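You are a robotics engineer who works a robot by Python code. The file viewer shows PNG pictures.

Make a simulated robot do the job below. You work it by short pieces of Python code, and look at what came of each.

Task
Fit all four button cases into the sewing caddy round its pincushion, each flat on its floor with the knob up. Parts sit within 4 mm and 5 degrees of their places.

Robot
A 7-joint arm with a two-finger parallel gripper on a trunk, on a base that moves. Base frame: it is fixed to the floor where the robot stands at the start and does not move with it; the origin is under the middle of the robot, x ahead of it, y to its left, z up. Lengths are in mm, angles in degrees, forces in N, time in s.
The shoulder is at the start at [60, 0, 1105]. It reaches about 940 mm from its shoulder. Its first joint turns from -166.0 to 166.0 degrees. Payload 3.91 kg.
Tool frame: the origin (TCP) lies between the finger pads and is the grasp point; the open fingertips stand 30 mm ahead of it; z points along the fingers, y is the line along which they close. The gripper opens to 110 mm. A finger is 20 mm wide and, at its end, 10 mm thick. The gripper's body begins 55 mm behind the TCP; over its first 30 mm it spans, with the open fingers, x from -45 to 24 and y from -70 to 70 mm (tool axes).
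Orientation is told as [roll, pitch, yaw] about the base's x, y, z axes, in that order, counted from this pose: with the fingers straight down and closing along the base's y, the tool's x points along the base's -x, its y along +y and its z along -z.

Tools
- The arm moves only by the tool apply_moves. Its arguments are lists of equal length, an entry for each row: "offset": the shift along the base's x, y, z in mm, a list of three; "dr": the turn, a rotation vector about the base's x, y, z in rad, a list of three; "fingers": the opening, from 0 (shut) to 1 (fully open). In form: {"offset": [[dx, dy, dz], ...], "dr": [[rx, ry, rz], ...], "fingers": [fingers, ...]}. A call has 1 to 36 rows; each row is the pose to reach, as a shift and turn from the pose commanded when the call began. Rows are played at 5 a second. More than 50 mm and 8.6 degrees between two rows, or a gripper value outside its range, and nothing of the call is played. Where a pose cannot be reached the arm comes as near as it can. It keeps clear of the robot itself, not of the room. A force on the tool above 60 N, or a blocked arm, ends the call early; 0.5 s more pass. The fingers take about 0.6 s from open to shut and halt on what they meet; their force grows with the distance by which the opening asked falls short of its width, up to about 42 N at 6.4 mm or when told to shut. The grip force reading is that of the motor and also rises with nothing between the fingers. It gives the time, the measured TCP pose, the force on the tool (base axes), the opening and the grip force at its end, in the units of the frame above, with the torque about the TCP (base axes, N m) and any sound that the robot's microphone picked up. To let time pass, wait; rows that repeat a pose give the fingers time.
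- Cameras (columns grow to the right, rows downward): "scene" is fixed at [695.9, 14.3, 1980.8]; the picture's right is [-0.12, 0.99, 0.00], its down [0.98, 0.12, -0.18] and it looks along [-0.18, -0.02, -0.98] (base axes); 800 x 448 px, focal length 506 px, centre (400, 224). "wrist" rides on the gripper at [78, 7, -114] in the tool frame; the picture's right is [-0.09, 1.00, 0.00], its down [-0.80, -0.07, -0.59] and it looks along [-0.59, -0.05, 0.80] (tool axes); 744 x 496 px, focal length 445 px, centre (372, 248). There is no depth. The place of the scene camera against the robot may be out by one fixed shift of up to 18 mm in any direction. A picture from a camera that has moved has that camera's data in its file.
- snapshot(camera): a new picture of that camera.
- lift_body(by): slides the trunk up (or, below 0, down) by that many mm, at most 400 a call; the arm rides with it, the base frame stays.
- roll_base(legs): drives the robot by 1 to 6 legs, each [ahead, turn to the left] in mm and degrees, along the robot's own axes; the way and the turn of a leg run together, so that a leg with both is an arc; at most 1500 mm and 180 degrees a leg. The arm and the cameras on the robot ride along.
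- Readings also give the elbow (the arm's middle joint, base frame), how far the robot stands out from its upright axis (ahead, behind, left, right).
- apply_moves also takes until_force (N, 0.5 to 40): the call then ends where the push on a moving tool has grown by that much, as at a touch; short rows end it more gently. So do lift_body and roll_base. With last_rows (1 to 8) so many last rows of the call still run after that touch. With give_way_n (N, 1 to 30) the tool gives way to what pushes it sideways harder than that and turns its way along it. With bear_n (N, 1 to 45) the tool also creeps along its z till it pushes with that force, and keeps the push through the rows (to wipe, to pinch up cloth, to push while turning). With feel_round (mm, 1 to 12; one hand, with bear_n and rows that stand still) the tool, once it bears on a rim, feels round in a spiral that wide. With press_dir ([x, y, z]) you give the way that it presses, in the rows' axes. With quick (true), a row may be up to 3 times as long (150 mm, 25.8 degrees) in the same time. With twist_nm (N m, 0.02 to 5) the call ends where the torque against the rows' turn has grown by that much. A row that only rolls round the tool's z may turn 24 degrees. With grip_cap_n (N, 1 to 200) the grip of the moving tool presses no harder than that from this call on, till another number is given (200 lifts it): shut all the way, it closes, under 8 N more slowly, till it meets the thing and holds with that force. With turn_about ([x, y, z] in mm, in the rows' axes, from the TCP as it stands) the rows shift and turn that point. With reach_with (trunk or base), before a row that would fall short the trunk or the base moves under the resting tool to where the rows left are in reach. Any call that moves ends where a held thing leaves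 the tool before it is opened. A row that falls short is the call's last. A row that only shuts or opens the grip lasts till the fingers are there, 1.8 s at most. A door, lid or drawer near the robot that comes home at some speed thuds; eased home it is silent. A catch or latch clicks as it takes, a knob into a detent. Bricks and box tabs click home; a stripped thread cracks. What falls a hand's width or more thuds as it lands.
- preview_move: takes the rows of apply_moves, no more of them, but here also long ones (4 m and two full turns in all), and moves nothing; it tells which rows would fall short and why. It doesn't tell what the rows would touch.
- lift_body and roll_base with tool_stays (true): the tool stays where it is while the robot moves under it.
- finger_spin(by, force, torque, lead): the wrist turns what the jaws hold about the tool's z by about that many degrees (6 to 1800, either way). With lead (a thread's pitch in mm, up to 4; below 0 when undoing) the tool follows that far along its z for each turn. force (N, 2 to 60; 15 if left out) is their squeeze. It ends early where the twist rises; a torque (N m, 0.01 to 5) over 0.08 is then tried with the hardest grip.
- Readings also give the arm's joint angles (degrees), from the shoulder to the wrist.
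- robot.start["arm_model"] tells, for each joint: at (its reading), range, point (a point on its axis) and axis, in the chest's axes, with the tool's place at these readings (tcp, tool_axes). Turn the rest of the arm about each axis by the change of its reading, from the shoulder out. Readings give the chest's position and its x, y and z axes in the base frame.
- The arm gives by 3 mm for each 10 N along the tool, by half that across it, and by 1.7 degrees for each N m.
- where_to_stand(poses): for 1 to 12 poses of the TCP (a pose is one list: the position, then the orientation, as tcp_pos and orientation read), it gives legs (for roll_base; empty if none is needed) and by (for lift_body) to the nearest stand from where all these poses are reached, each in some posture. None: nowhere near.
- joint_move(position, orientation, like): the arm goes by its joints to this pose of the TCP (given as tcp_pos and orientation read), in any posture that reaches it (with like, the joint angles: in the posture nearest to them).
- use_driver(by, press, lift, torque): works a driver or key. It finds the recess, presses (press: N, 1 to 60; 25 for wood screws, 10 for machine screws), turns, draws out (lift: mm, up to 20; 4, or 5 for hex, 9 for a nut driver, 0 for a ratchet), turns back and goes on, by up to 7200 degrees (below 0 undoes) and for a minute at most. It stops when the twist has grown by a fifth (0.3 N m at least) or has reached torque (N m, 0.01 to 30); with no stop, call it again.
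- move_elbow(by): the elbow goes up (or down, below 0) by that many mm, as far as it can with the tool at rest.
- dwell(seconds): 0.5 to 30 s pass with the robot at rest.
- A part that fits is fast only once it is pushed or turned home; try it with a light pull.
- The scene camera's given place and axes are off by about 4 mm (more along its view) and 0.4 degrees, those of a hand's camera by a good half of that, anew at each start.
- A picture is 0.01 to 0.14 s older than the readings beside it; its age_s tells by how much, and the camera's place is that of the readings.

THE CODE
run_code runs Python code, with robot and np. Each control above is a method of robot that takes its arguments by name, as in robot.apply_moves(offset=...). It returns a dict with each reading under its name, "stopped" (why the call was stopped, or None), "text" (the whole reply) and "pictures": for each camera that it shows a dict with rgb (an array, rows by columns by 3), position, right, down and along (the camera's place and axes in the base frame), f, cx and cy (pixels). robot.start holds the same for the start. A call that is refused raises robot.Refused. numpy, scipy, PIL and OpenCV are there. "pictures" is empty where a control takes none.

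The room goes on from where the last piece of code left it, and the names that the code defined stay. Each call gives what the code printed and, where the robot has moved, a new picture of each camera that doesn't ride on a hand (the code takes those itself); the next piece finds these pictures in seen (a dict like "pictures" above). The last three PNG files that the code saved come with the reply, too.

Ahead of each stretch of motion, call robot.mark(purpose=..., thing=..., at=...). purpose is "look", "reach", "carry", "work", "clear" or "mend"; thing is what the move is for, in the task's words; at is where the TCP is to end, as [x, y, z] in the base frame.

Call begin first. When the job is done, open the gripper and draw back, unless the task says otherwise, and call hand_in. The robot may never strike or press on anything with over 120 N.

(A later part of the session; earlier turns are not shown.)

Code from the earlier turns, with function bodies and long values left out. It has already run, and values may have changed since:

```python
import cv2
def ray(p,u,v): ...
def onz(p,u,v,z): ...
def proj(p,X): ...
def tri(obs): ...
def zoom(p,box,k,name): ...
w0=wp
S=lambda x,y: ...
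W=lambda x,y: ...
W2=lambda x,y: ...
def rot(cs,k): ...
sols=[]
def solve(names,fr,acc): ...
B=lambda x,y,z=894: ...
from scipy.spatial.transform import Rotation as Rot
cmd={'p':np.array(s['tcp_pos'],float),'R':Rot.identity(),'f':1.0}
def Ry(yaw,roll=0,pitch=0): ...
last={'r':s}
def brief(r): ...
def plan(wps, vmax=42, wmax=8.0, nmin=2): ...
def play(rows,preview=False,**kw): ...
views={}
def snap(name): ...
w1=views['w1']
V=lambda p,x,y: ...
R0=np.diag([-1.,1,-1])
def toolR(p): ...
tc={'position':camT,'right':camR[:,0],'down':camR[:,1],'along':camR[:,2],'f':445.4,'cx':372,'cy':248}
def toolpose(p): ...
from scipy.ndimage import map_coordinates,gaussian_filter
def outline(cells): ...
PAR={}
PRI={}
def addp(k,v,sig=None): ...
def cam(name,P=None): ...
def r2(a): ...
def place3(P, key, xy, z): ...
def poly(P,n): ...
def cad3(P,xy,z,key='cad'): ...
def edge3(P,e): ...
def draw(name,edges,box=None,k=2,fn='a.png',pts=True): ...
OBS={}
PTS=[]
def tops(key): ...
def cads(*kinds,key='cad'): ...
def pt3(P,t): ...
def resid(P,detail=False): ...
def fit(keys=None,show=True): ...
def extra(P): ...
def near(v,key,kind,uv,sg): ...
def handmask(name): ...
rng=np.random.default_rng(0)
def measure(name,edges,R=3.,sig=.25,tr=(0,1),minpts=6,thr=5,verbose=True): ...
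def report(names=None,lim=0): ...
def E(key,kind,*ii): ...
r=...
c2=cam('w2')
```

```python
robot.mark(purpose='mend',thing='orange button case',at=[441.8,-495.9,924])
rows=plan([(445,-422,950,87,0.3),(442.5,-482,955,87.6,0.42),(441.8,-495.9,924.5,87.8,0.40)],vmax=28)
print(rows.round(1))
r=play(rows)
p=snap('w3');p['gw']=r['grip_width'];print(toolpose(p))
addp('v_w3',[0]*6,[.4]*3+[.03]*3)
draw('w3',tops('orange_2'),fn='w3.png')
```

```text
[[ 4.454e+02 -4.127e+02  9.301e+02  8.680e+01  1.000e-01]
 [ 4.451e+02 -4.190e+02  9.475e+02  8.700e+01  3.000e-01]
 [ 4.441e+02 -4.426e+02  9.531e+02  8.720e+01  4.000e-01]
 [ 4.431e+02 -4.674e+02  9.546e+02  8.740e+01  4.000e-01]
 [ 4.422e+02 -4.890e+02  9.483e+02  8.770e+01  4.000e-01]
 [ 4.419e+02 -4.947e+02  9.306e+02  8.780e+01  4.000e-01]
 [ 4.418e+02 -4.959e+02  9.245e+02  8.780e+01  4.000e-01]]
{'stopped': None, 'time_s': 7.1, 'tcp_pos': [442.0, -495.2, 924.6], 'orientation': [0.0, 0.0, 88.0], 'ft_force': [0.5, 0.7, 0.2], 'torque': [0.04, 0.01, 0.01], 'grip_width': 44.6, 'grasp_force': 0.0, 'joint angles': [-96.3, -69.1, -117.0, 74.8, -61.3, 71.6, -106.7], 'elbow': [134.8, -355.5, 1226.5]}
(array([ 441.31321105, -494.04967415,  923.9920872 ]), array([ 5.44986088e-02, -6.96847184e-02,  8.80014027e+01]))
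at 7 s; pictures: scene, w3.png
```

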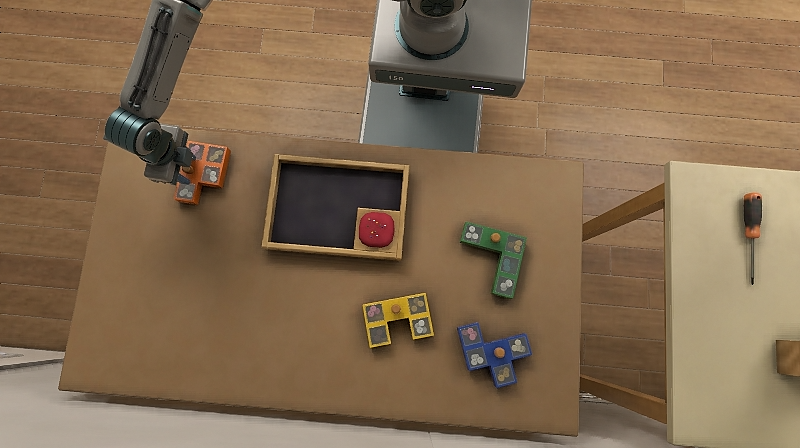

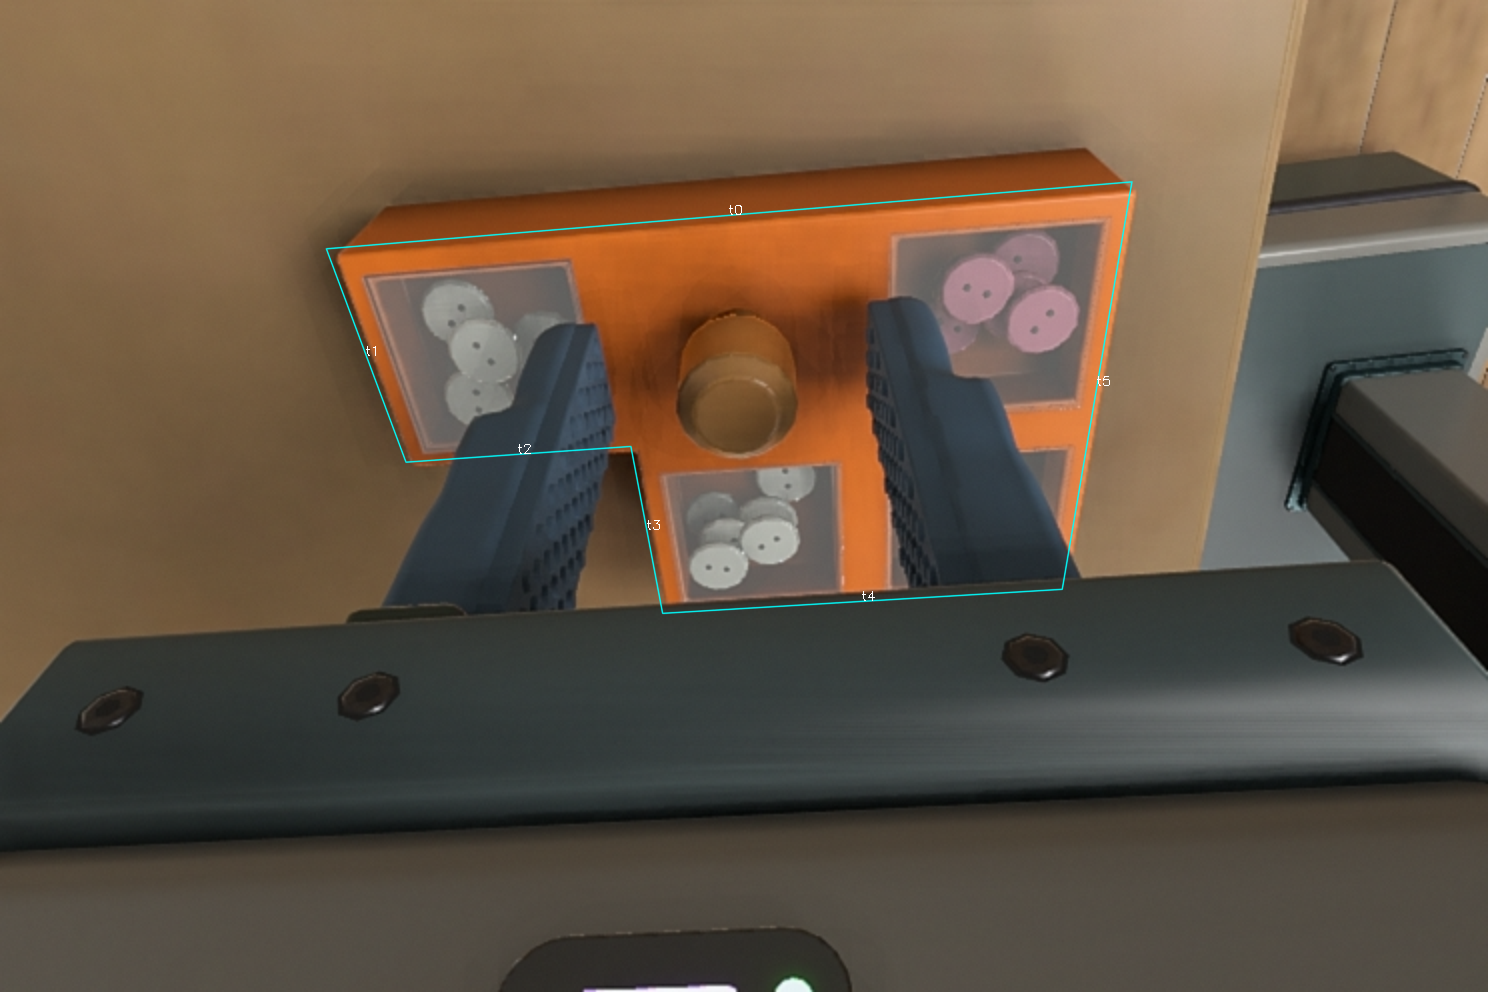

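```python
for v in ('w0','w1','w2','w3'): PRI['v_'+v]=(np.zeros(6),np.array([.6]*3+[.04]*3))
measure('w3',tops('orange_2')+E('orange_2','bot',0),R=6)
fit(['v_w3','orange_2'],show=False)
measure('w3',tops('orange_2')+E('orange_2','bot',0),R=2.5)
PTS.append(('w3',('orange_2','knob',0),np.array([738/2,414/2]),1))
fit();report(['w3'])
def truetool(name,P=None):
    P=P or PAR;p=views[name];t,o=toolpose(p);R=Rot.from_euler('xyz',o,degrees=True).as_matrix()@R0
    e=P['v_'+name];dR=Rot.from_rotvec(np.radians(e[3:])).as_matrix()
    return p['position']+e[:3]+dR@(t-p['position']),dR@R
t,R=truetool('w3');print(t,R.T@(place3(PAR,'orange_2',[0,0],0)[0]-t))
draw('w3',tops('orange_2'),(150,60,590,320),3,fn='w3.png')
```

```text
cost 62.9 n 242
wc [-3.61  1.64  0.2   0.14  0.24  0.01] +- [1.16 1.07 2.21 0.11 0.11 0.18]
scc [ 5.07 -7.66 -0.43  0.05 -0.15 -0.08] +- [6.05 5.02 4.02 0.25 0.3  0.21]
a [46.01] +- [0.18]
c [0.66] +- [0.07]
h [25.53] +- [0.29]
zt [862.91] +- [2.37]
kh [24.52] +- [0.52]
orange [ 445.21 -411.75   -3.16] +- [0.84 0.86 0.2 ]
green [512.44 189.79  -8.01] +- [2.06 1.85 0.42]
yellow [687.33  -2.58  17.35] +- [1.7  1.53 0.41]
blue [749.61 218.73  21.29] +- [2.41 2.17 0.4 ]
cad [ 481.11 -158.06    1.9 ] +- [0.96 0.83 0.2 ]
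cin [ 92.55 138.82] +- [0.44 0.4 ]
cw [12.21] +- [0.15]
crim [34.71] +- [0.41]
cfl [5.] +- [4.]
cpin [ 0.1  46.39] +- [0.83 0.7 ]
v_w0 [ 0.17 -0.08  0.2  -0.    0.    0.  ] +- [0.59 0.59 0.56 0.04 0.04 0.04]
v_w1 [-0.18  0.1  -0.38 -0.01 -0.   -0.  ] +- [0.59 0.59 0.37 0.04 0.04 0.04]
v_w2 [-0.42  0.59  0.04  0.01  0.   -0.01] +- [0.45 0.46 0.39 0.04 0.04 0.04]
orange_2 [ 441.09 -495.07   -2.27] +- [0.99 1.04 0.19]
v_w3 [ 0.42 -0.59  0.12 -0.   -0.01  0.  ] +- [0.45 0.46 0.39 0.04 0.04 0.04]
w3 ('orange_2', 'knob', 0) [-0.41 -1.68]
w3 ('orange_2', 'top', 0) [-0.15  0.15]
w3 ('orange_2', 'top', 1) [-0.04  0.11]
w3 ('orange_2', 'top', 3) [ 0.18 -0.62]
w3 ('orange_2', 'top', 5) [-0.05 -0.06]
w3 ('orange_2', 'bot', 0) [-0.02  0.08]
[ 441.73752807 -494.64306961  924.11547053] [ 0.48791114  0.60237943 35.68075421]
at 7 s; pictures: w3.png
```

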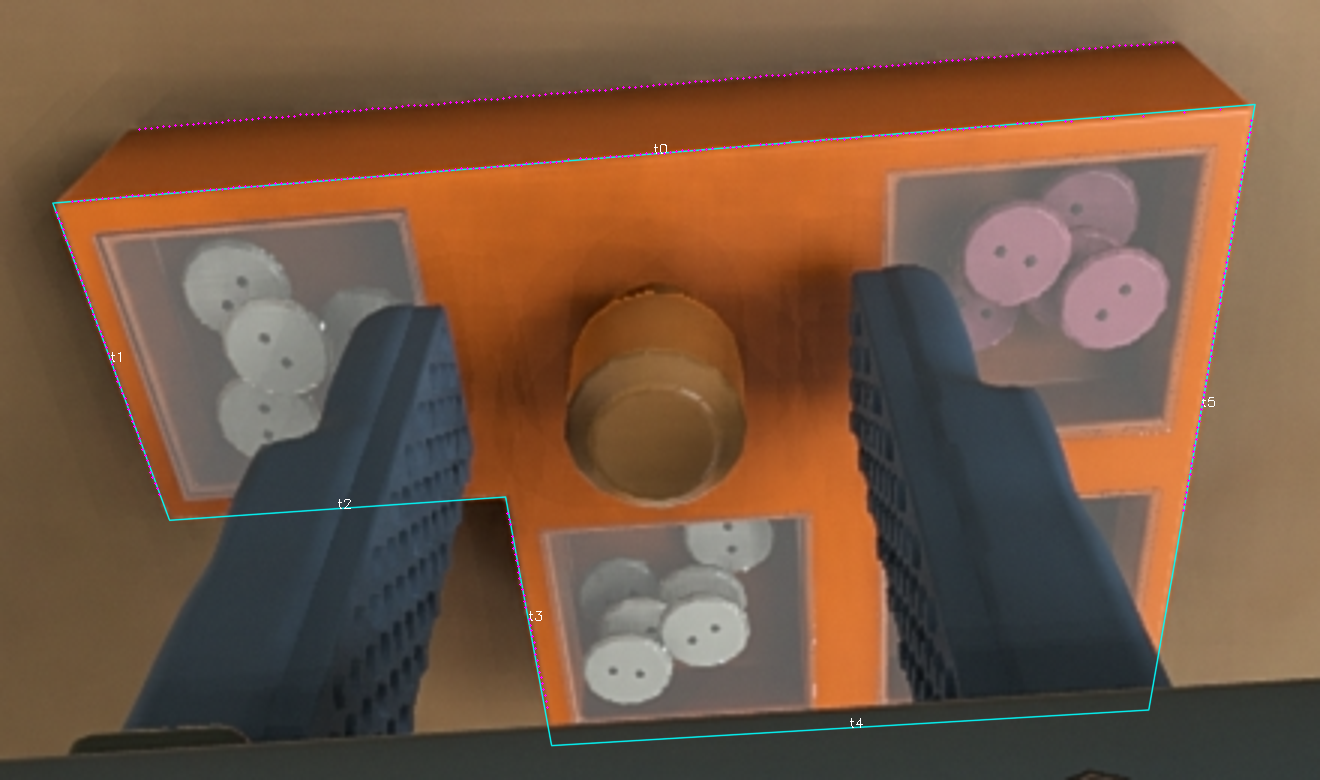

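```python
robot.mark(purpose='reach',thing='orange button case',at=[441.8,-495.9,924.5])
r=play(np.array([[*cmd['p'],87.8,0.0]]),grip_cap_n=25)
p=snap('w4');p['gw']=r['grip_width'];print(toolpose(p));print(r['text'])
```

```text
{'stopped': None, 'time_s': 8.5, 'tcp_pos': [442.0, -494.9, 924.7], 'orientation': [0.0, 0.0, 88.0], 'ft_force': [1.0, -0.4, 0.2], 'torque': [0.04, 0.01, 0.02], 'grip_width': 19.3, 'grasp_force': 24.0, 'joint angles': [-96.3, -69.1, -117.0, 74.9, -61.4, 71.6, -106.7], 'elbow': [134.8, -355.5, 1226.5]}
(array([ 441.30081812, -493.67823456,  924.16539849]), array([ 4.92609061e-02, -5.35468255e-02,  8.80189911e+01]))
time_s: 8.5
tcp_pos: [442.0, -494.9, 924.7]
orientation: [0.0, 0.0, 88.0]
ft_force: [1.0, -0.4, 0.2]
mean force: [-0.03, 0.1, -0.18]
torque: [0.04, 0.01, 0.02]
grip_width: 19.3
grasp_force: 24.0
joint angles: [-96.3, -69.1, -117.0, 74.9, -61.4, 71.6, -106.7]
elbow: [134.8, -355.5, 1226.5]
joints allow a turn about the tool's z of: [290.0, -70.0]
trunk travel left (down, up): [-550.0, 60.0]
robot x, y, heading: [-1.3, -1.7, -0.1]
stands out: [499.0, 250.0, 258.0, 598.0]
chest position: [-0.7, -0.9, 1104.1]
chest axes: [[1.0, 0.0, 0.0], [0.0, 1.0, 0.0001], [0.0, -0.0001, 1.0]]
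at 9 s; pictures: scene, w4.png
```

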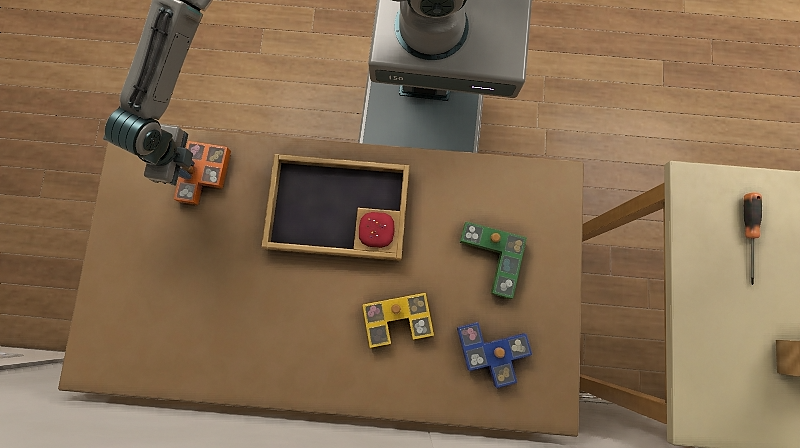

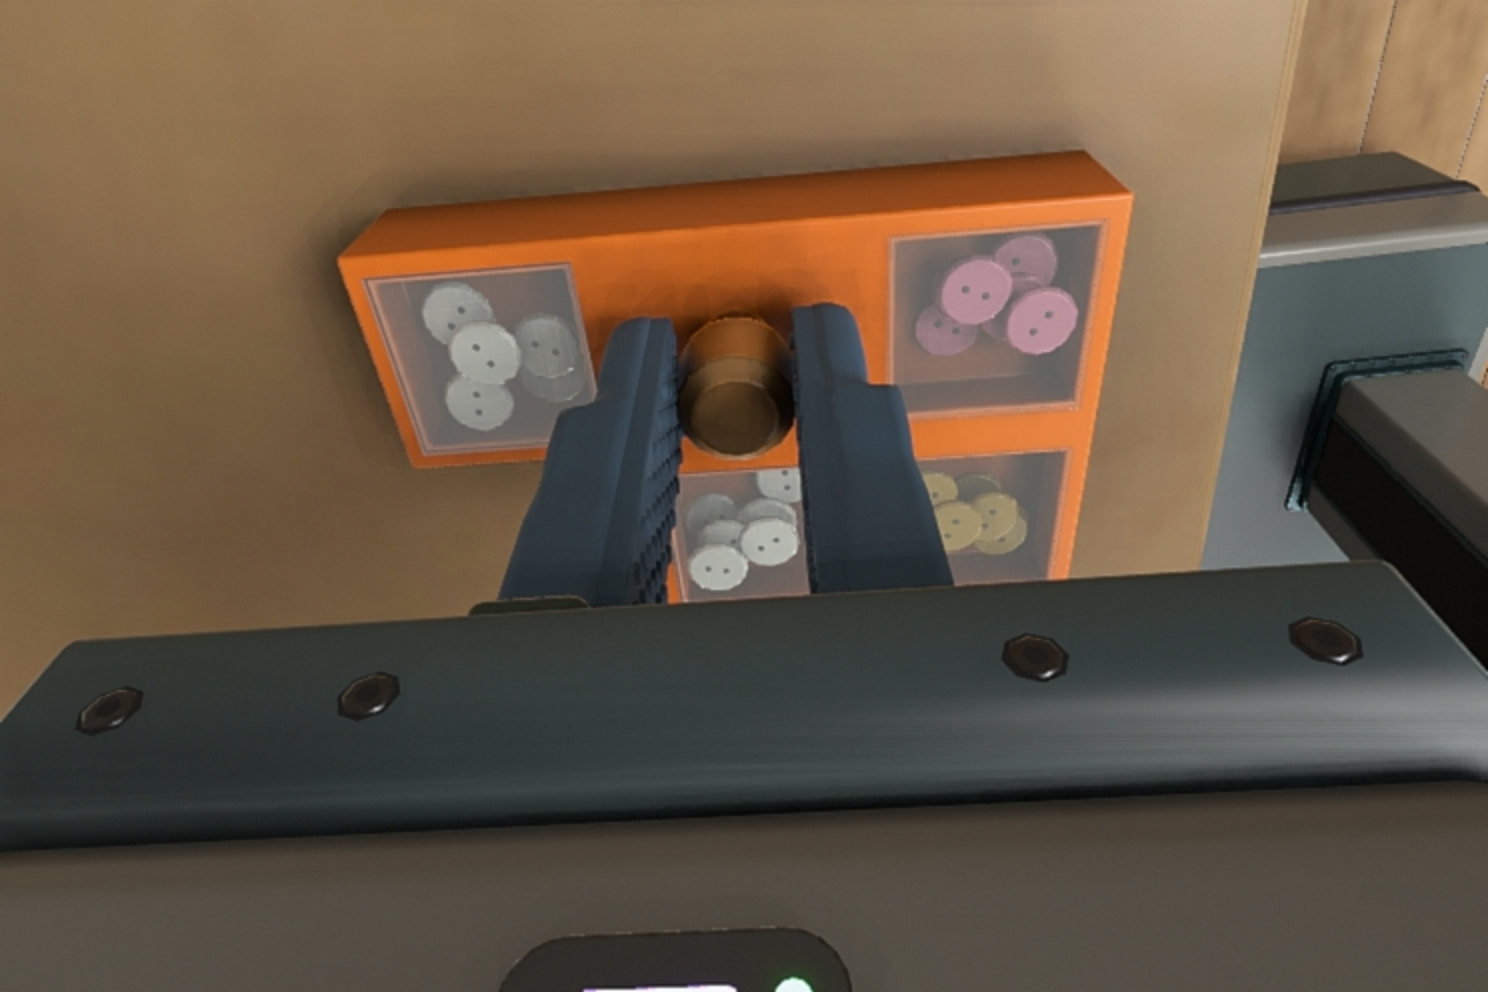

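```python
addp('v_w4',[0]*6,[.6]*3+[.04]*3)
def target(n,d=(0,0)):
    _,k,(r_,c_),_=[x for x in sols[0] if x[0]==n][0]
    a=PAR['a'][0];xy=np.array([(r_-1.5)*a,(c_-2.5)*a])+d
    return cad3(PAR,xy,0)[0][:2],(PAR['cad'][2]+k*90+180)%360-180
T,yw=target('orange');print(T,yw)
robot.mark(purpose='carry',thing='orange button case',at=[T[0],T[1],930])
rows=plan([(441.5,-492,962,87,0),(430,-400,995,62,0),(412,-190,995,6,0),(T[0],T[1],978,1.9,0)],vmax=40,wmax=7.5)
print(rows.round(0))
play(rows,preview=True)
r=play(rows)
p=snap('w5');p['gw']=r['grip_width'];print(toolpose(p));print(r['text'])
addp('v_w5',[0]*6,[.6]*3+[.04]*3)
```

```text
[409.85550516 -91.37025032] -88.10423017713464
[[ 442. -496.  934.   88.    0.]
 [ 441. -492.  963.   87.    0.]
 [ 438. -465.  982.   80.    0.]
 [ 435. -439.  990.   73.    0.]
 [ 431. -412.  994.   65.    0.]
 [ 428. -386.  995.   58.    0.]
 [ 426. -363.  995.   51.    0.]
 [ 424. -341.  995.   43.    0.]
 [ 421. -320.  995.   36.    0.]
 [ 419. -298.  995.   29.    0.]
 [ 417. -274.  995.   21.    0.]
 [ 415. -245.  995.   14.    0.]
 [ 413. -207.  995.    8.    0.]
 [ 411. -168.  993.    5.    0.]
 [ 410. -130.  986.    3.    0.]
 [ 410. -101.  980.    2.    0.]
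 [ 410.  -91.  978.    2.    0.]]
17 every row is in reach
{'stopped': None, 'time_s': 12.4, 'tcp_pos': [410.6, -91.6, 979.9], 'orientation': [-0.2, 0.0, 2.1], 'ft_force': [-0.5, 0.2, -2.0], 'torque': [-0.05, 0.02, 0.0], 'grip_width': 19.3, 'grasp_force': 24.2, 'joint angles': [-114.8, -27.5, -120.7, 131.3, -38.1, 40.3, 19.7], 'elbow': [172.0, -161.3, 1432.7]}
(array([411.31782785, -91.88147545, 979.9127434 ]), array([-0.09176441, -0.00345004,  2.12212065]))
time_s: 12.4
tcp_pos: [410.6, -91.6, 979.9]
orientation: [-0.2, 0.0, 2.1]
ft_force: [-0.5, 0.2, -2.0]
torque: [-0.05, 0.02, 0.0]
grip_width: 19.3
grasp_force: 24.2
joint angles: [-114.8, -27.5, -120.7, 131.3, -38.1, 40.3, 19.7]
elbow: [172.0, -161.3, 1432.7]
joints allow a turn about the tool's z of: [170.0, -220.0]
trunk travel left (down, up): [-550.0, 60.0]
robot x, y, heading: [-1.3, -1.7, -0.1]
stands out: [468.0, 250.0, 258.0, 258.0]
chest position: [-0.6, -1.0, 1104.6]
chest axes: [[1.0, 0.0, -0.0001], [0.0, 1.0, 0.0002], [0.0001, -0.0002, 1.0]]
at 12 s; pictures: scene, w5.png
```

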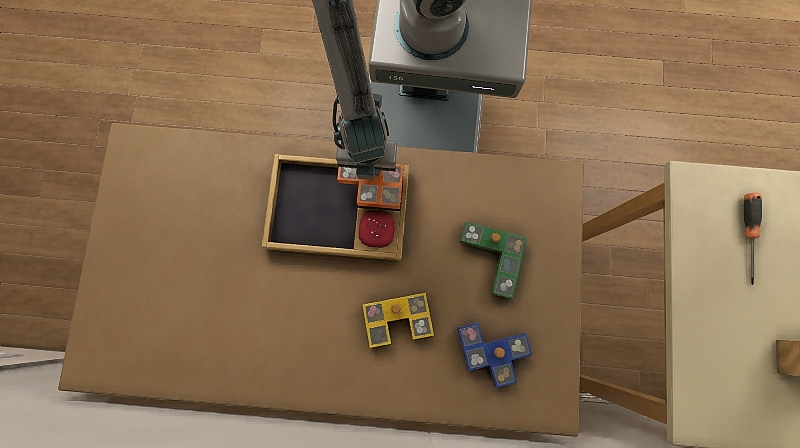

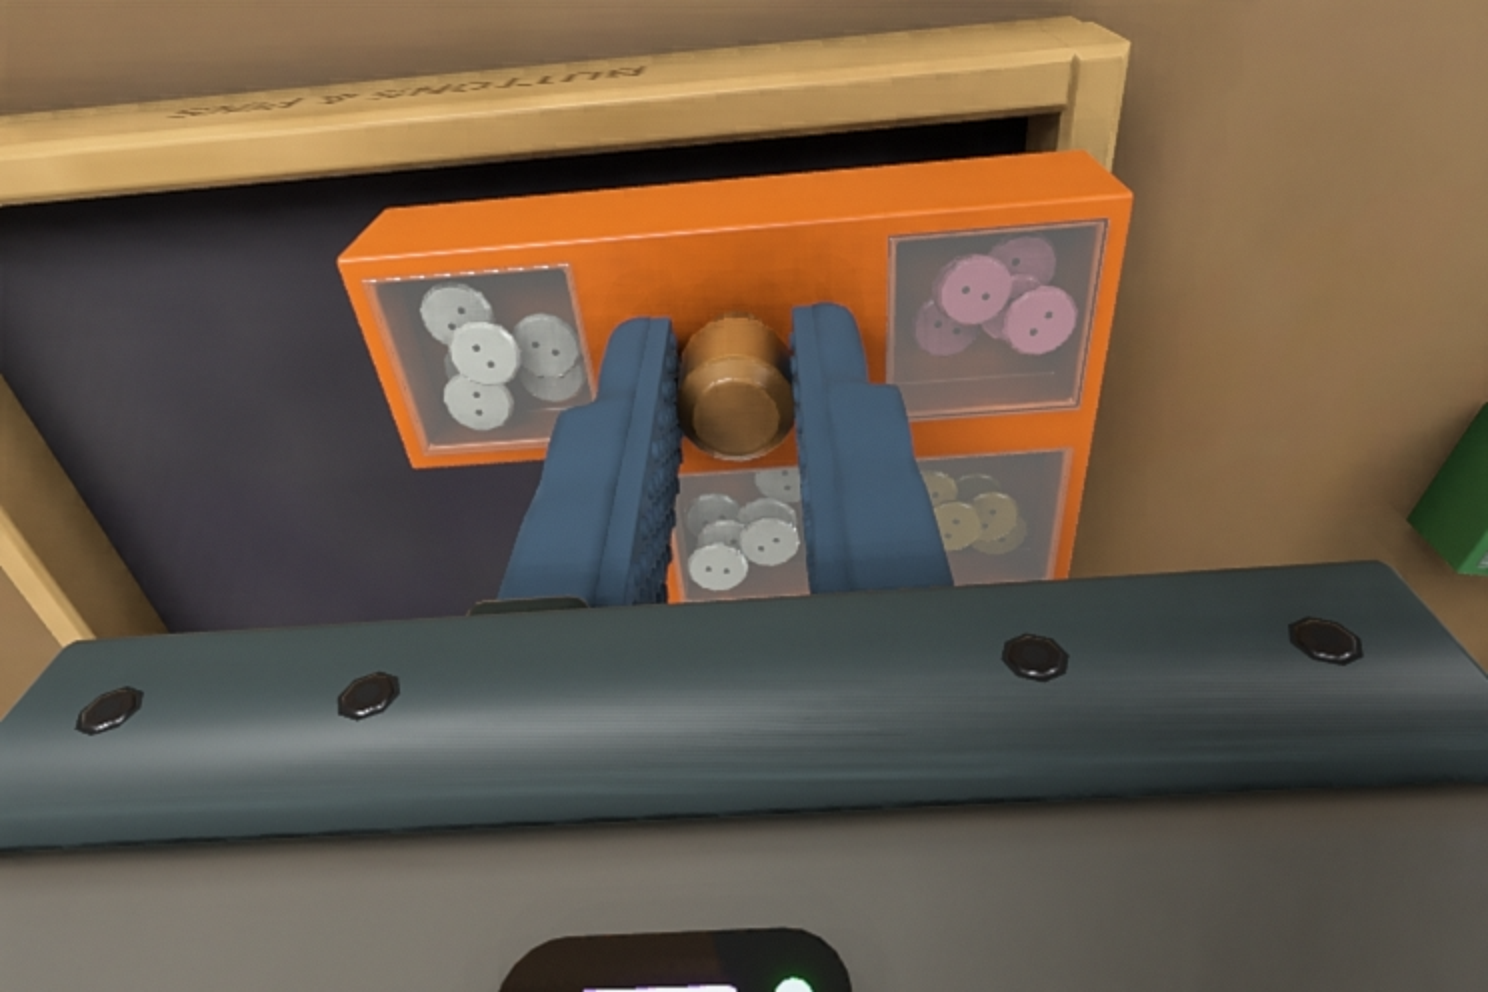

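```python
_TP={}
def truetool(name,P=None):
    P=P or PAR;p=views[name]
    if name not in _TP:
        t,o=toolpose(p);_TP[name]=(t,Rot.from_euler('xyz',o,degrees=True).as_matrix()@R0)
    t,R=_TP[name]
    e=P['v_'+name];dR=Rot.from_rotvec(np.radians(e[3:])).as_matrix()
    return p['position']+e[:3]+dR@(t-p['position']),dR@R
_place3=place3
def place3(P,key,xy,z):
    if '@' in key:
        k,v=key.split('@');X=_place3(P,k,xy,z);t,R=truetool(v,P)
        return X@(R@R0).T+t
    return _place3(P,key,xy,z)
LEVEL=[]
def extra(P):
    o=[]
    for key,sg in LEVEL:
        X=place3(P,key,[[50,0],[-25,43],[-25,-43]],0);o+=list((X[:,2]-P['zt'][0]-P['h'][0])/sg)
    return np.array(o)
addp('orange_hand',[-.5,.3,-35.7,0,0,-90.3])
LEVEL.append(('orange_hand@w4',.25))
for v in('w4','w5'): measure(v,tops('orange_hand@'+v)+E('orange_hand@'+v,'bot',0),R=4)
measure('w5',E('cad','in',0,2,3)+E('cad','out',0,3)+E('cad','bot',3),R=5)
measure('w5',E('cad','out',2)+E('cad','in',2),R=5,tr=(.75,1))
fit(['orange_hand','v_w5','v_w4','cad'])
draw('w5',tops('orange_hand@w5')+cads('in','out','fl','pin'),fn='a.png')
zoom(views['w5'],(470,0,600,110),10,'b.png')
```

```text
cost 97.5 n 279
orange_hand [ 4.000e-02  3.500e-01 -3.572e+01 -3.200e-01  3.000e-02 -9.021e+01] +- [0.05 0.1  0.09 0.13 0.17 0.08]
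v_w5 [-0.68  1.16 -0.83  0.04  0.03 -0.  ] +- [0.19 0.21 0.16 0.04 0.04 0.03]
v_w4 [ 0.    0.   -0.02  0.01 -0.    0.  ] +- [0.6  0.6  0.17 0.04 0.04 0.04]
cad [ 481.15 -158.07    1.92] +- [0.14 0.08 0.04]
at 12 s; pictures: a.png, b.png
```

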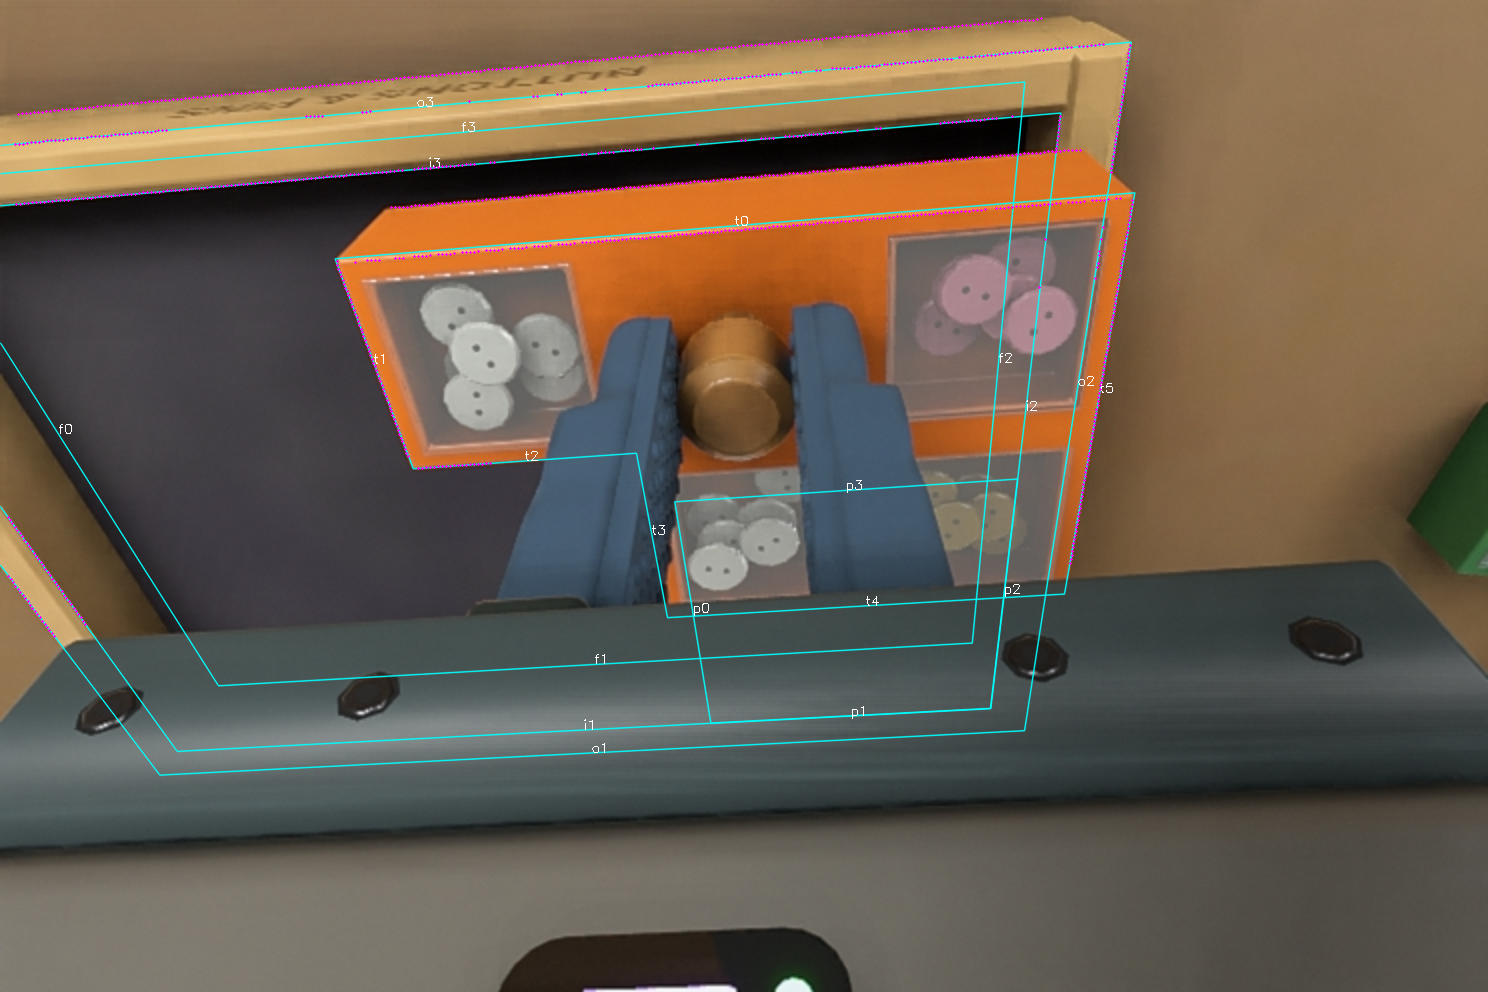

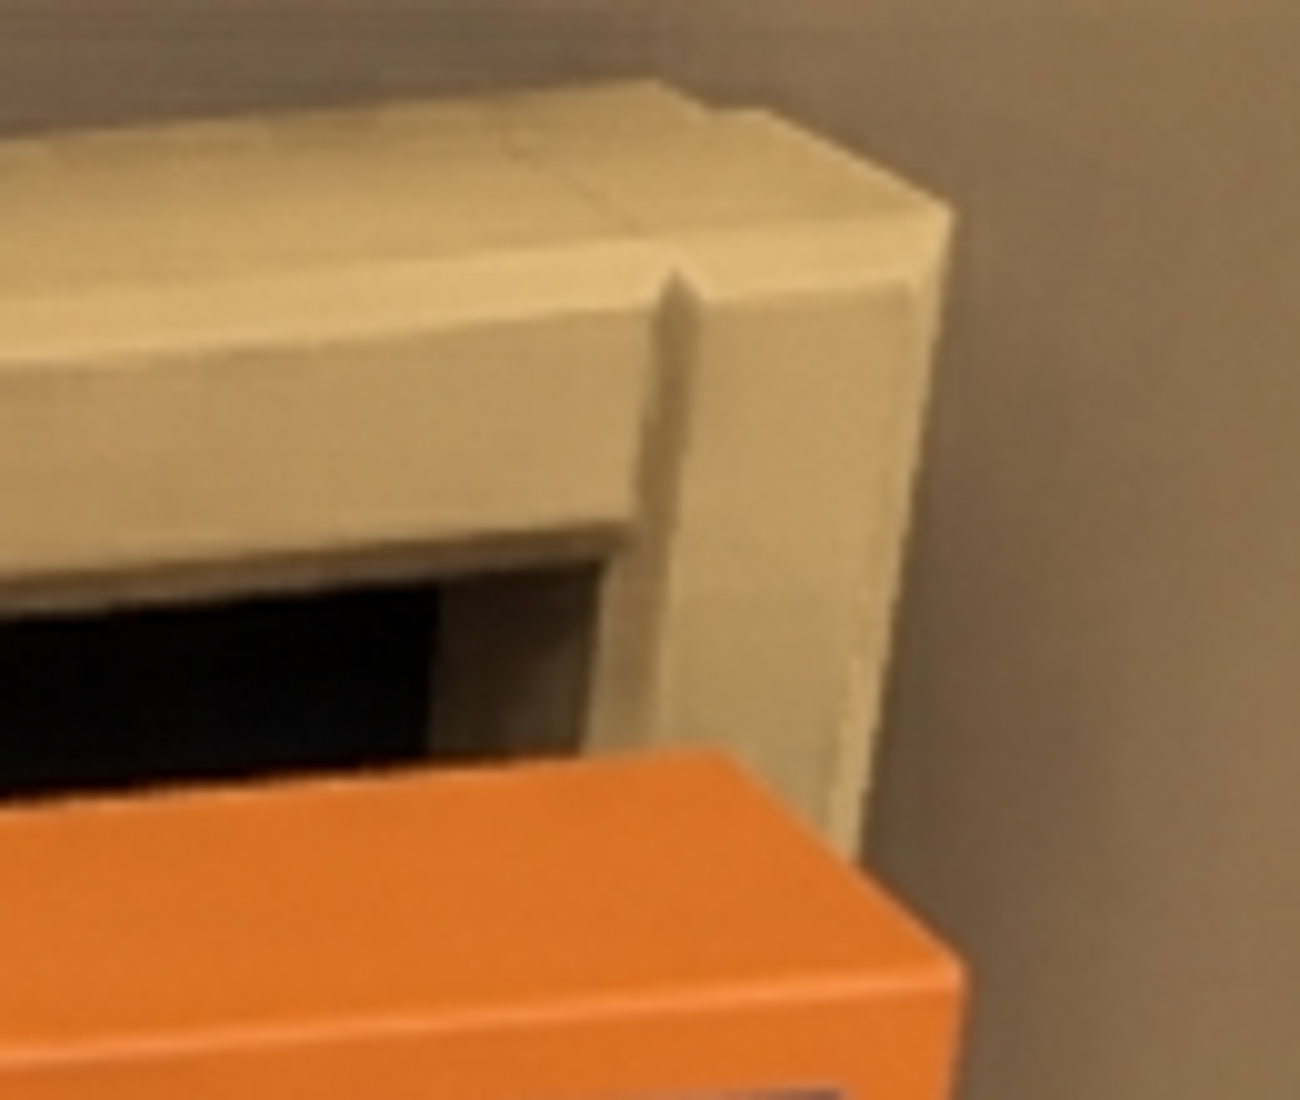

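```python
OBS.pop(('w5',('orange_hand@w5','top',0)))
PAR['cfl'][0]=8.
measure('w5',E('cad','fl',0),R=4);measure('w0',E('cad','fl',1,2)+E('cad','pinfl',0),R=2.5)
for k in [('w5',('cad','bot',3)),('w0',('cad','bot',3)),('w5',('cad','out',3))]: OBS[k]['sig']=1.0
fit();report(['w4','w5'])
def incad(X,key='cad'):
    q=PAR[key];X=np.atleast_2d(X);return np.c_[(X[:,:2]-q[:2])@r2(q[2]),X[:,2]-PAR['zt'][0]]
def offset(n,v):
    key=n+'_hand@'+v;L=poly(PAR,n);Xb=place3(PAR,key,L,-PAR['h'][0]);T,yw=target(n)
    X=place3(PAR,key,[[0,0],[50,0]],-PAR['h'][0]);d=X[1]-X[0];ya=np.degrees(np.arctan2(d[1],d[0]))
    print('bottom corners in caddy frame\n',incad(Xb).round(2))
    print('to go',(T-X[0,:2]).round(2),'yaw',round((yw-ya+180)%360-180,2),'above floor',round(Xb[:,2].mean()-PAR['zt'][0]-PAR['cfl'][0],1),'tool',truetool(v)[0].round(2),'cmd',cmd['p'])
    return T-X[0,:2],(yw-ya+180)%360-180,Xb[:,2].mean()-PAR['zt'][0]-PAR['cfl'][0]
offset('orange','w5')
```

```text
cost 66.2 n 283
wc [-3.47  2.15  0.19  0.11  0.25  0.18] +- [0.91 0.83 2.2  0.08 0.09 0.14]
scc [ 6.04 -9.63 -0.59  0.09 -0.12 -0.21] +- [5.76 4.94 3.66 0.25 0.29 0.18]
a [45.98] +- [0.14]
c [0.66] +- [0.06]
h [25.73] +- [0.24]
zt [862.88] +- [2.31]
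kh [24.5] +- [0.52]
orange [ 444.78 -411.97   -3.34] +- [0.71 0.7  0.16]
green [513.28 189.01  -8.14] +- [1.64 1.5  0.4 ]
yellow [687.71  -3.73  17.22] +- [1.23 1.19 0.4 ]
blue [750.48 217.39  21.16] +- [1.81 1.74 0.38]
cad [ 481.3  -158.74    1.75] +- [0.68 0.62 0.15]
cin [ 92.7  138.71] +- [0.29 0.29]
cw [12.24] +- [0.09]
crim [35.24] +- [0.42]
cfl [11.2] +- [0.44]
cpin [ 0.05 46.43] +- [0.83 0.68]
v_w0 [ 0.43 -0.39  0.11 -0.01 -0.01 -0.  ] +- [0.53 0.53 0.52 0.04 0.04 0.04]
v_w1 [-0.18  0.08 -0.21 -0.   -0.    0.  ] +- [0.59 0.59 0.34 0.04 0.04 0.04]
v_w2 [-0.29  0.58  0.14  0.01 -0.   -0.01] +- [0.45 0.45 0.33 0.04 0.04 0.04]
orange_2 [ 440.57 -495.25   -2.45] +- [0.85 0.88 0.15]
v_w3 [ 0.29 -0.58  0.26 -0.   -0.    0.  ] +- [0.45 0.45 0.31 0.04 0.04 0.04]
v_w4 [ 0.    0.    0.13  0.   -0.   -0.  ] +- [0.6  0.6  0.32 0.04 0.04 0.04]
v_w5 [-0.27  0.33 -0.45  0.01  0.01 -0.  ] +- [0.53 0.52 0.44 0.04 0.04 0.04]
orange_hand [-2.70e-01  7.50e-01 -3.57e+01 -5.00e-02 -1.00e-02 -9.04e+01] +- [0.7  0.69 2.25 0.15 0.18 0.16]
w4 ('orange_hand@w4', 'top', 0) [-0.12  0.03]
w4 ('orange_hand@w4', 'top', 1) [-0.19 -0.04]
w4 ('orange_hand@w4', 'top', 2) [-0.02  0.09]
w4 ('orange_hand@w4', 'top', 5) [ 0.03 -0.02]
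w4 ('orange_hand@w4', 'bot', 0) [-0.13 -0.14]
w5 ('orange_hand@w5', 'top', 1) [0.07 0.13]
w5 ('orange_hand@w5', 'top', 2) [-0.05  0.04]
w5 ('orange_hand@w5', 'top', 5) [ 0.08 -0.1 ]
w5 ('orange_hand@w5', 'bot', 0) [0.22 0.19]
w5 ('cad', 'in', 0) [ 0.01 -0.08]
w5 ('cad', 'in', 3) [0.05 0.01]
w5 ('cad', 'out', 0) [0.17 0.13]
w5 ('cad', 'out', 3) [-0.14 -0.1 ]
w5 ('cad', 'bot', 3) [-0.47 -0.55]
w5 ('cad', 'out', 2) [ 0.24 -0.3 ]
w5 ('cad', 'in', 2) [-0.1  0.2]
w5 ('cad', 'fl', 0) [ 0.  -0.1]
bottom corners in caddy frame
 [[-90.8  138.31  55.05]
 [-90.87   1.68  55.27]
 [-46.21   1.66  55.22]
 [-46.18  47.64  55.15]
 [ -0.2   47.62  55.1 ]
 [ -0.15 138.27  54.95]]
to go [-0.44 -1.02] yaw 0.03 above floor 43.9 tool [411.02 -91.53 979.44] cmd [409.85550516 -91.37025032 978.        ]
at 12 s; pictures: none, as the robot has not moved
```

```python
def cyaw(): return cmd['R'].as_euler('xyz',degrees=True)[2]
def newview(name):
    p=snap(name);p['gw']=last['r']['grip_width'];addp('v_'+name,[0]*6,[.6]*3+[.04]*3);return p
q=cmd['p']+[-.65,-1.0,-14]
r=play(plan([(*q,cyaw(),0)],vmax=12))
newview('w6')
def look_orange(v):
    for R_ in (5,2.5):
        measure(v,E('orange_hand@'+v,'top',1,2,5)+E('orange_hand@'+v,'bot',0),R=2.5)
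        measure(v,E('cad','in',0)+E('cad','out',0)+E('cad','fl',0),R=R_)
        measure(v,E('cad','in',3),R=R_,tr=(.5,1))
        measure(v,E('cad','out',2),R=R_,tr=(.92,1),minpts=4)
        fit(['v_'+v,'orange_hand'],show=R_<3)
look_orange('w6');report(['w6']);offset('orange','w6')
draw('w6',tops('orange_hand@w6')+cads('in','out'),fn='w6.png')
```

```text
{'stopped': None, 'time_s': 13.5, 'tcp_pos': [410.3, -93.0, 965.0], 'orientation': [-0.2, 0.0, 2.1], 'ft_force': [-0.5, 0.3, -0.4], 'torque': [-0.03, 0.02, 0.0], 'grip_width': 19.3, 'grasp_force': 23.8, 'joint angles': [-116.9, -29.2, -123.3, 131.8, -40.9, 38.6, 21.9], 'elbow': [178.2, -167.7, 1429.4]}
cost 95.4 n 301
v_w6 [-0.01 -0.84 -1.17 -0.    0.01  0.  ] +- [0.16 0.2  0.16 0.04 0.04 0.04]
orange_hand [-3.200e-01  7.600e-01 -3.560e+01 -5.000e-02  6.000e-02 -9.036e+01] +- [0.05 0.1  0.07 0.12 0.15 0.07]
w6 ('orange_hand@w6', 'top', 1) [0.07 0.11]
w6 ('orange_hand@w6', 'top', 2) [-0.08 -0.  ]
w6 ('orange_hand@w6', 'top', 5) [2.46 2.66]
w6 ('orange_hand@w6', 'bot', 0) [0.18 0.21]
w6 ('cad', 'in', 0) [-0.09 -0.07]
w6 ('cad', 'out', 0) [0.47 0.48]
w6 ('cad', 'fl', 0) [-0.14 -0.06]
w6 ('cad', 'in', 3) [ 0.05 -0.06]
w6 ('cad', 'out', 2) [0.1  0.03]
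bottom corners in caddy frame
 [[-91.06 137.26  40.57]
 [-90.9    0.63  40.67]
 [-46.24   0.68  40.77]
 [-46.29  46.66  40.74]
 [ -0.3   46.71  40.84]
 [ -0.41 137.36  40.78]]
to go [-0.33 -0.  ] yaw -0.07 above floor 29.5 tool [410.77 -92.56 964.89] cmd [409.20550516 -92.37025032 964.        ]
at 14 s; pictures: scene, w6.png
```

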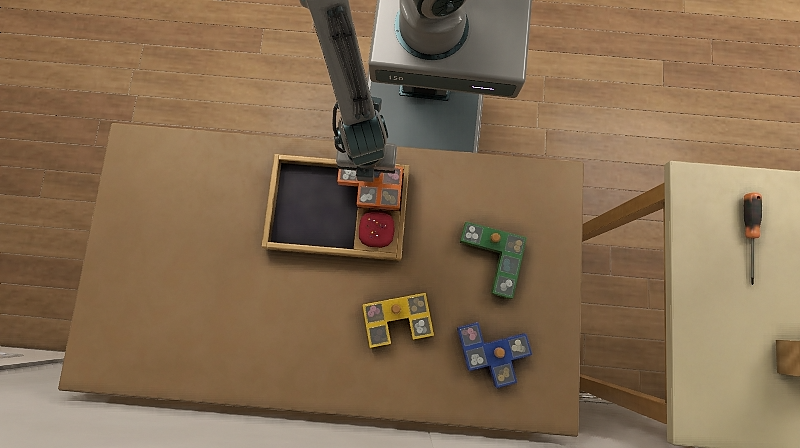

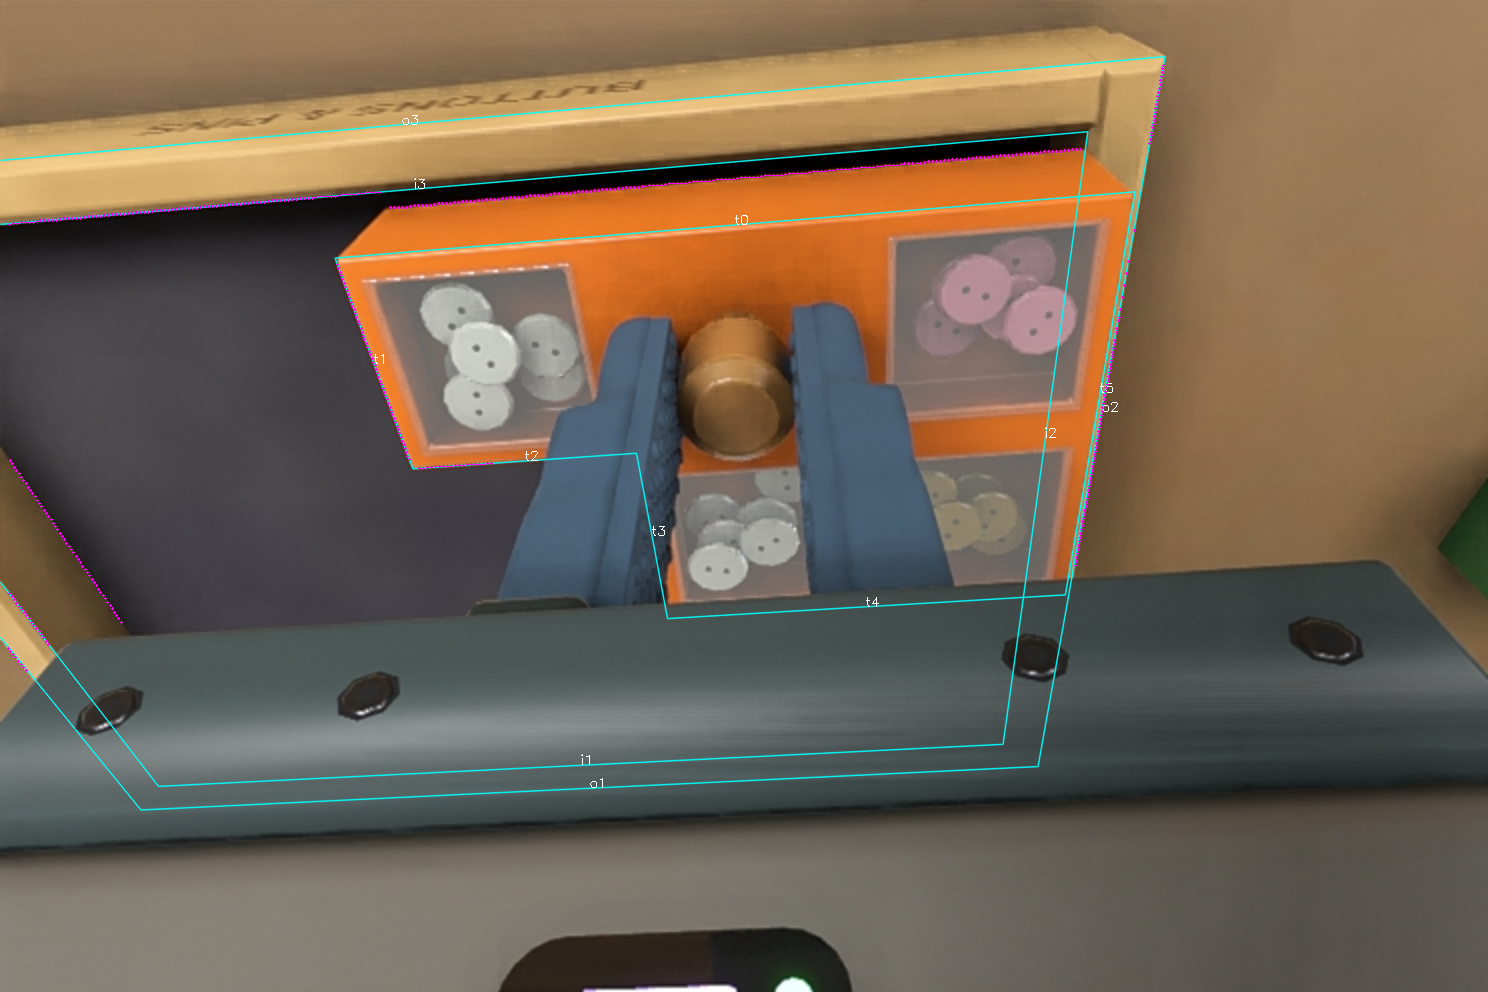

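```python
OBS.pop(('w6',('orange_hand@w6','top',5)))
x,y,z=cmd['p'];ya=cyaw()
rows=np.array([[x-.6,y,z-2,ya,0]]+[[x-.6,y,z-d,ya,0] for d in(6,11,16,21,25,28,30,31.5,33)])
r=play(rows,until_force=5)
newview('w7');print(toolpose(views['w7']))
```

```text
time_s: 15.9
tcp_pos: [409.0, -91.0, 937.5]
orientation: [-0.1, -0.1, 2.1]
ft_force: [0.1, -0.4, 0.4]
torque: [0.0, -0.03, -0.03]
grip_width: 19.3
grasp_force: 23.9
joint angles: [-121.3, -32.3, -128.4, 132.7, -46.7, 35.2, 26.8]
elbow: [199.9, -177.0, 1414.6]
joints allow a turn about the tool's z of: [160.0, -220.0]
trunk travel left (down, up): [-550.0, 60.0]
robot x, y, heading: [-1.3, -1.7, -0.1]
stands out: [469.0, 250.0, 258.0, 258.0]
chest position: [-0.7, -0.8, 1104.5]
chest axes: [[1.0, 0.0, 0.0], [0.0, 1.0, 0.0], [0.0, 0.0, 1.0]]
stopped in row 9: the force on the tool changed by as much as was asked; the commanded pose now lies on the row's line, as far along as the tool got
{'stopped': "stopped in row 9: the force on the tool changed by as much as was asked; the commanded pose now lies on the row's line, as far along as the tool got", 'time_s': 15.9, 'tcp_pos': [409.0, -91.0, 937.5], 'orientation': [-0.1, -0.1, 2.1], 'ft_force': [0.1, -0.4, 0.4], 'torque': [0.0, -0.03, -0.03], 'grip_width': 19.3, 'grasp_force': 23.9, 'joint angles': [-121.3, -32.3, -128.4, 132.7, -46.7, 35.2, 26.8], 'elbow': [199.9, -177.0, 1414.6]}
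(array([410.53162752, -90.37531455, 936.37845145]), array([-0.0472354 , -0.06143292,  2.06619982]))
at 16 s; pictures: scene, w7.png
```

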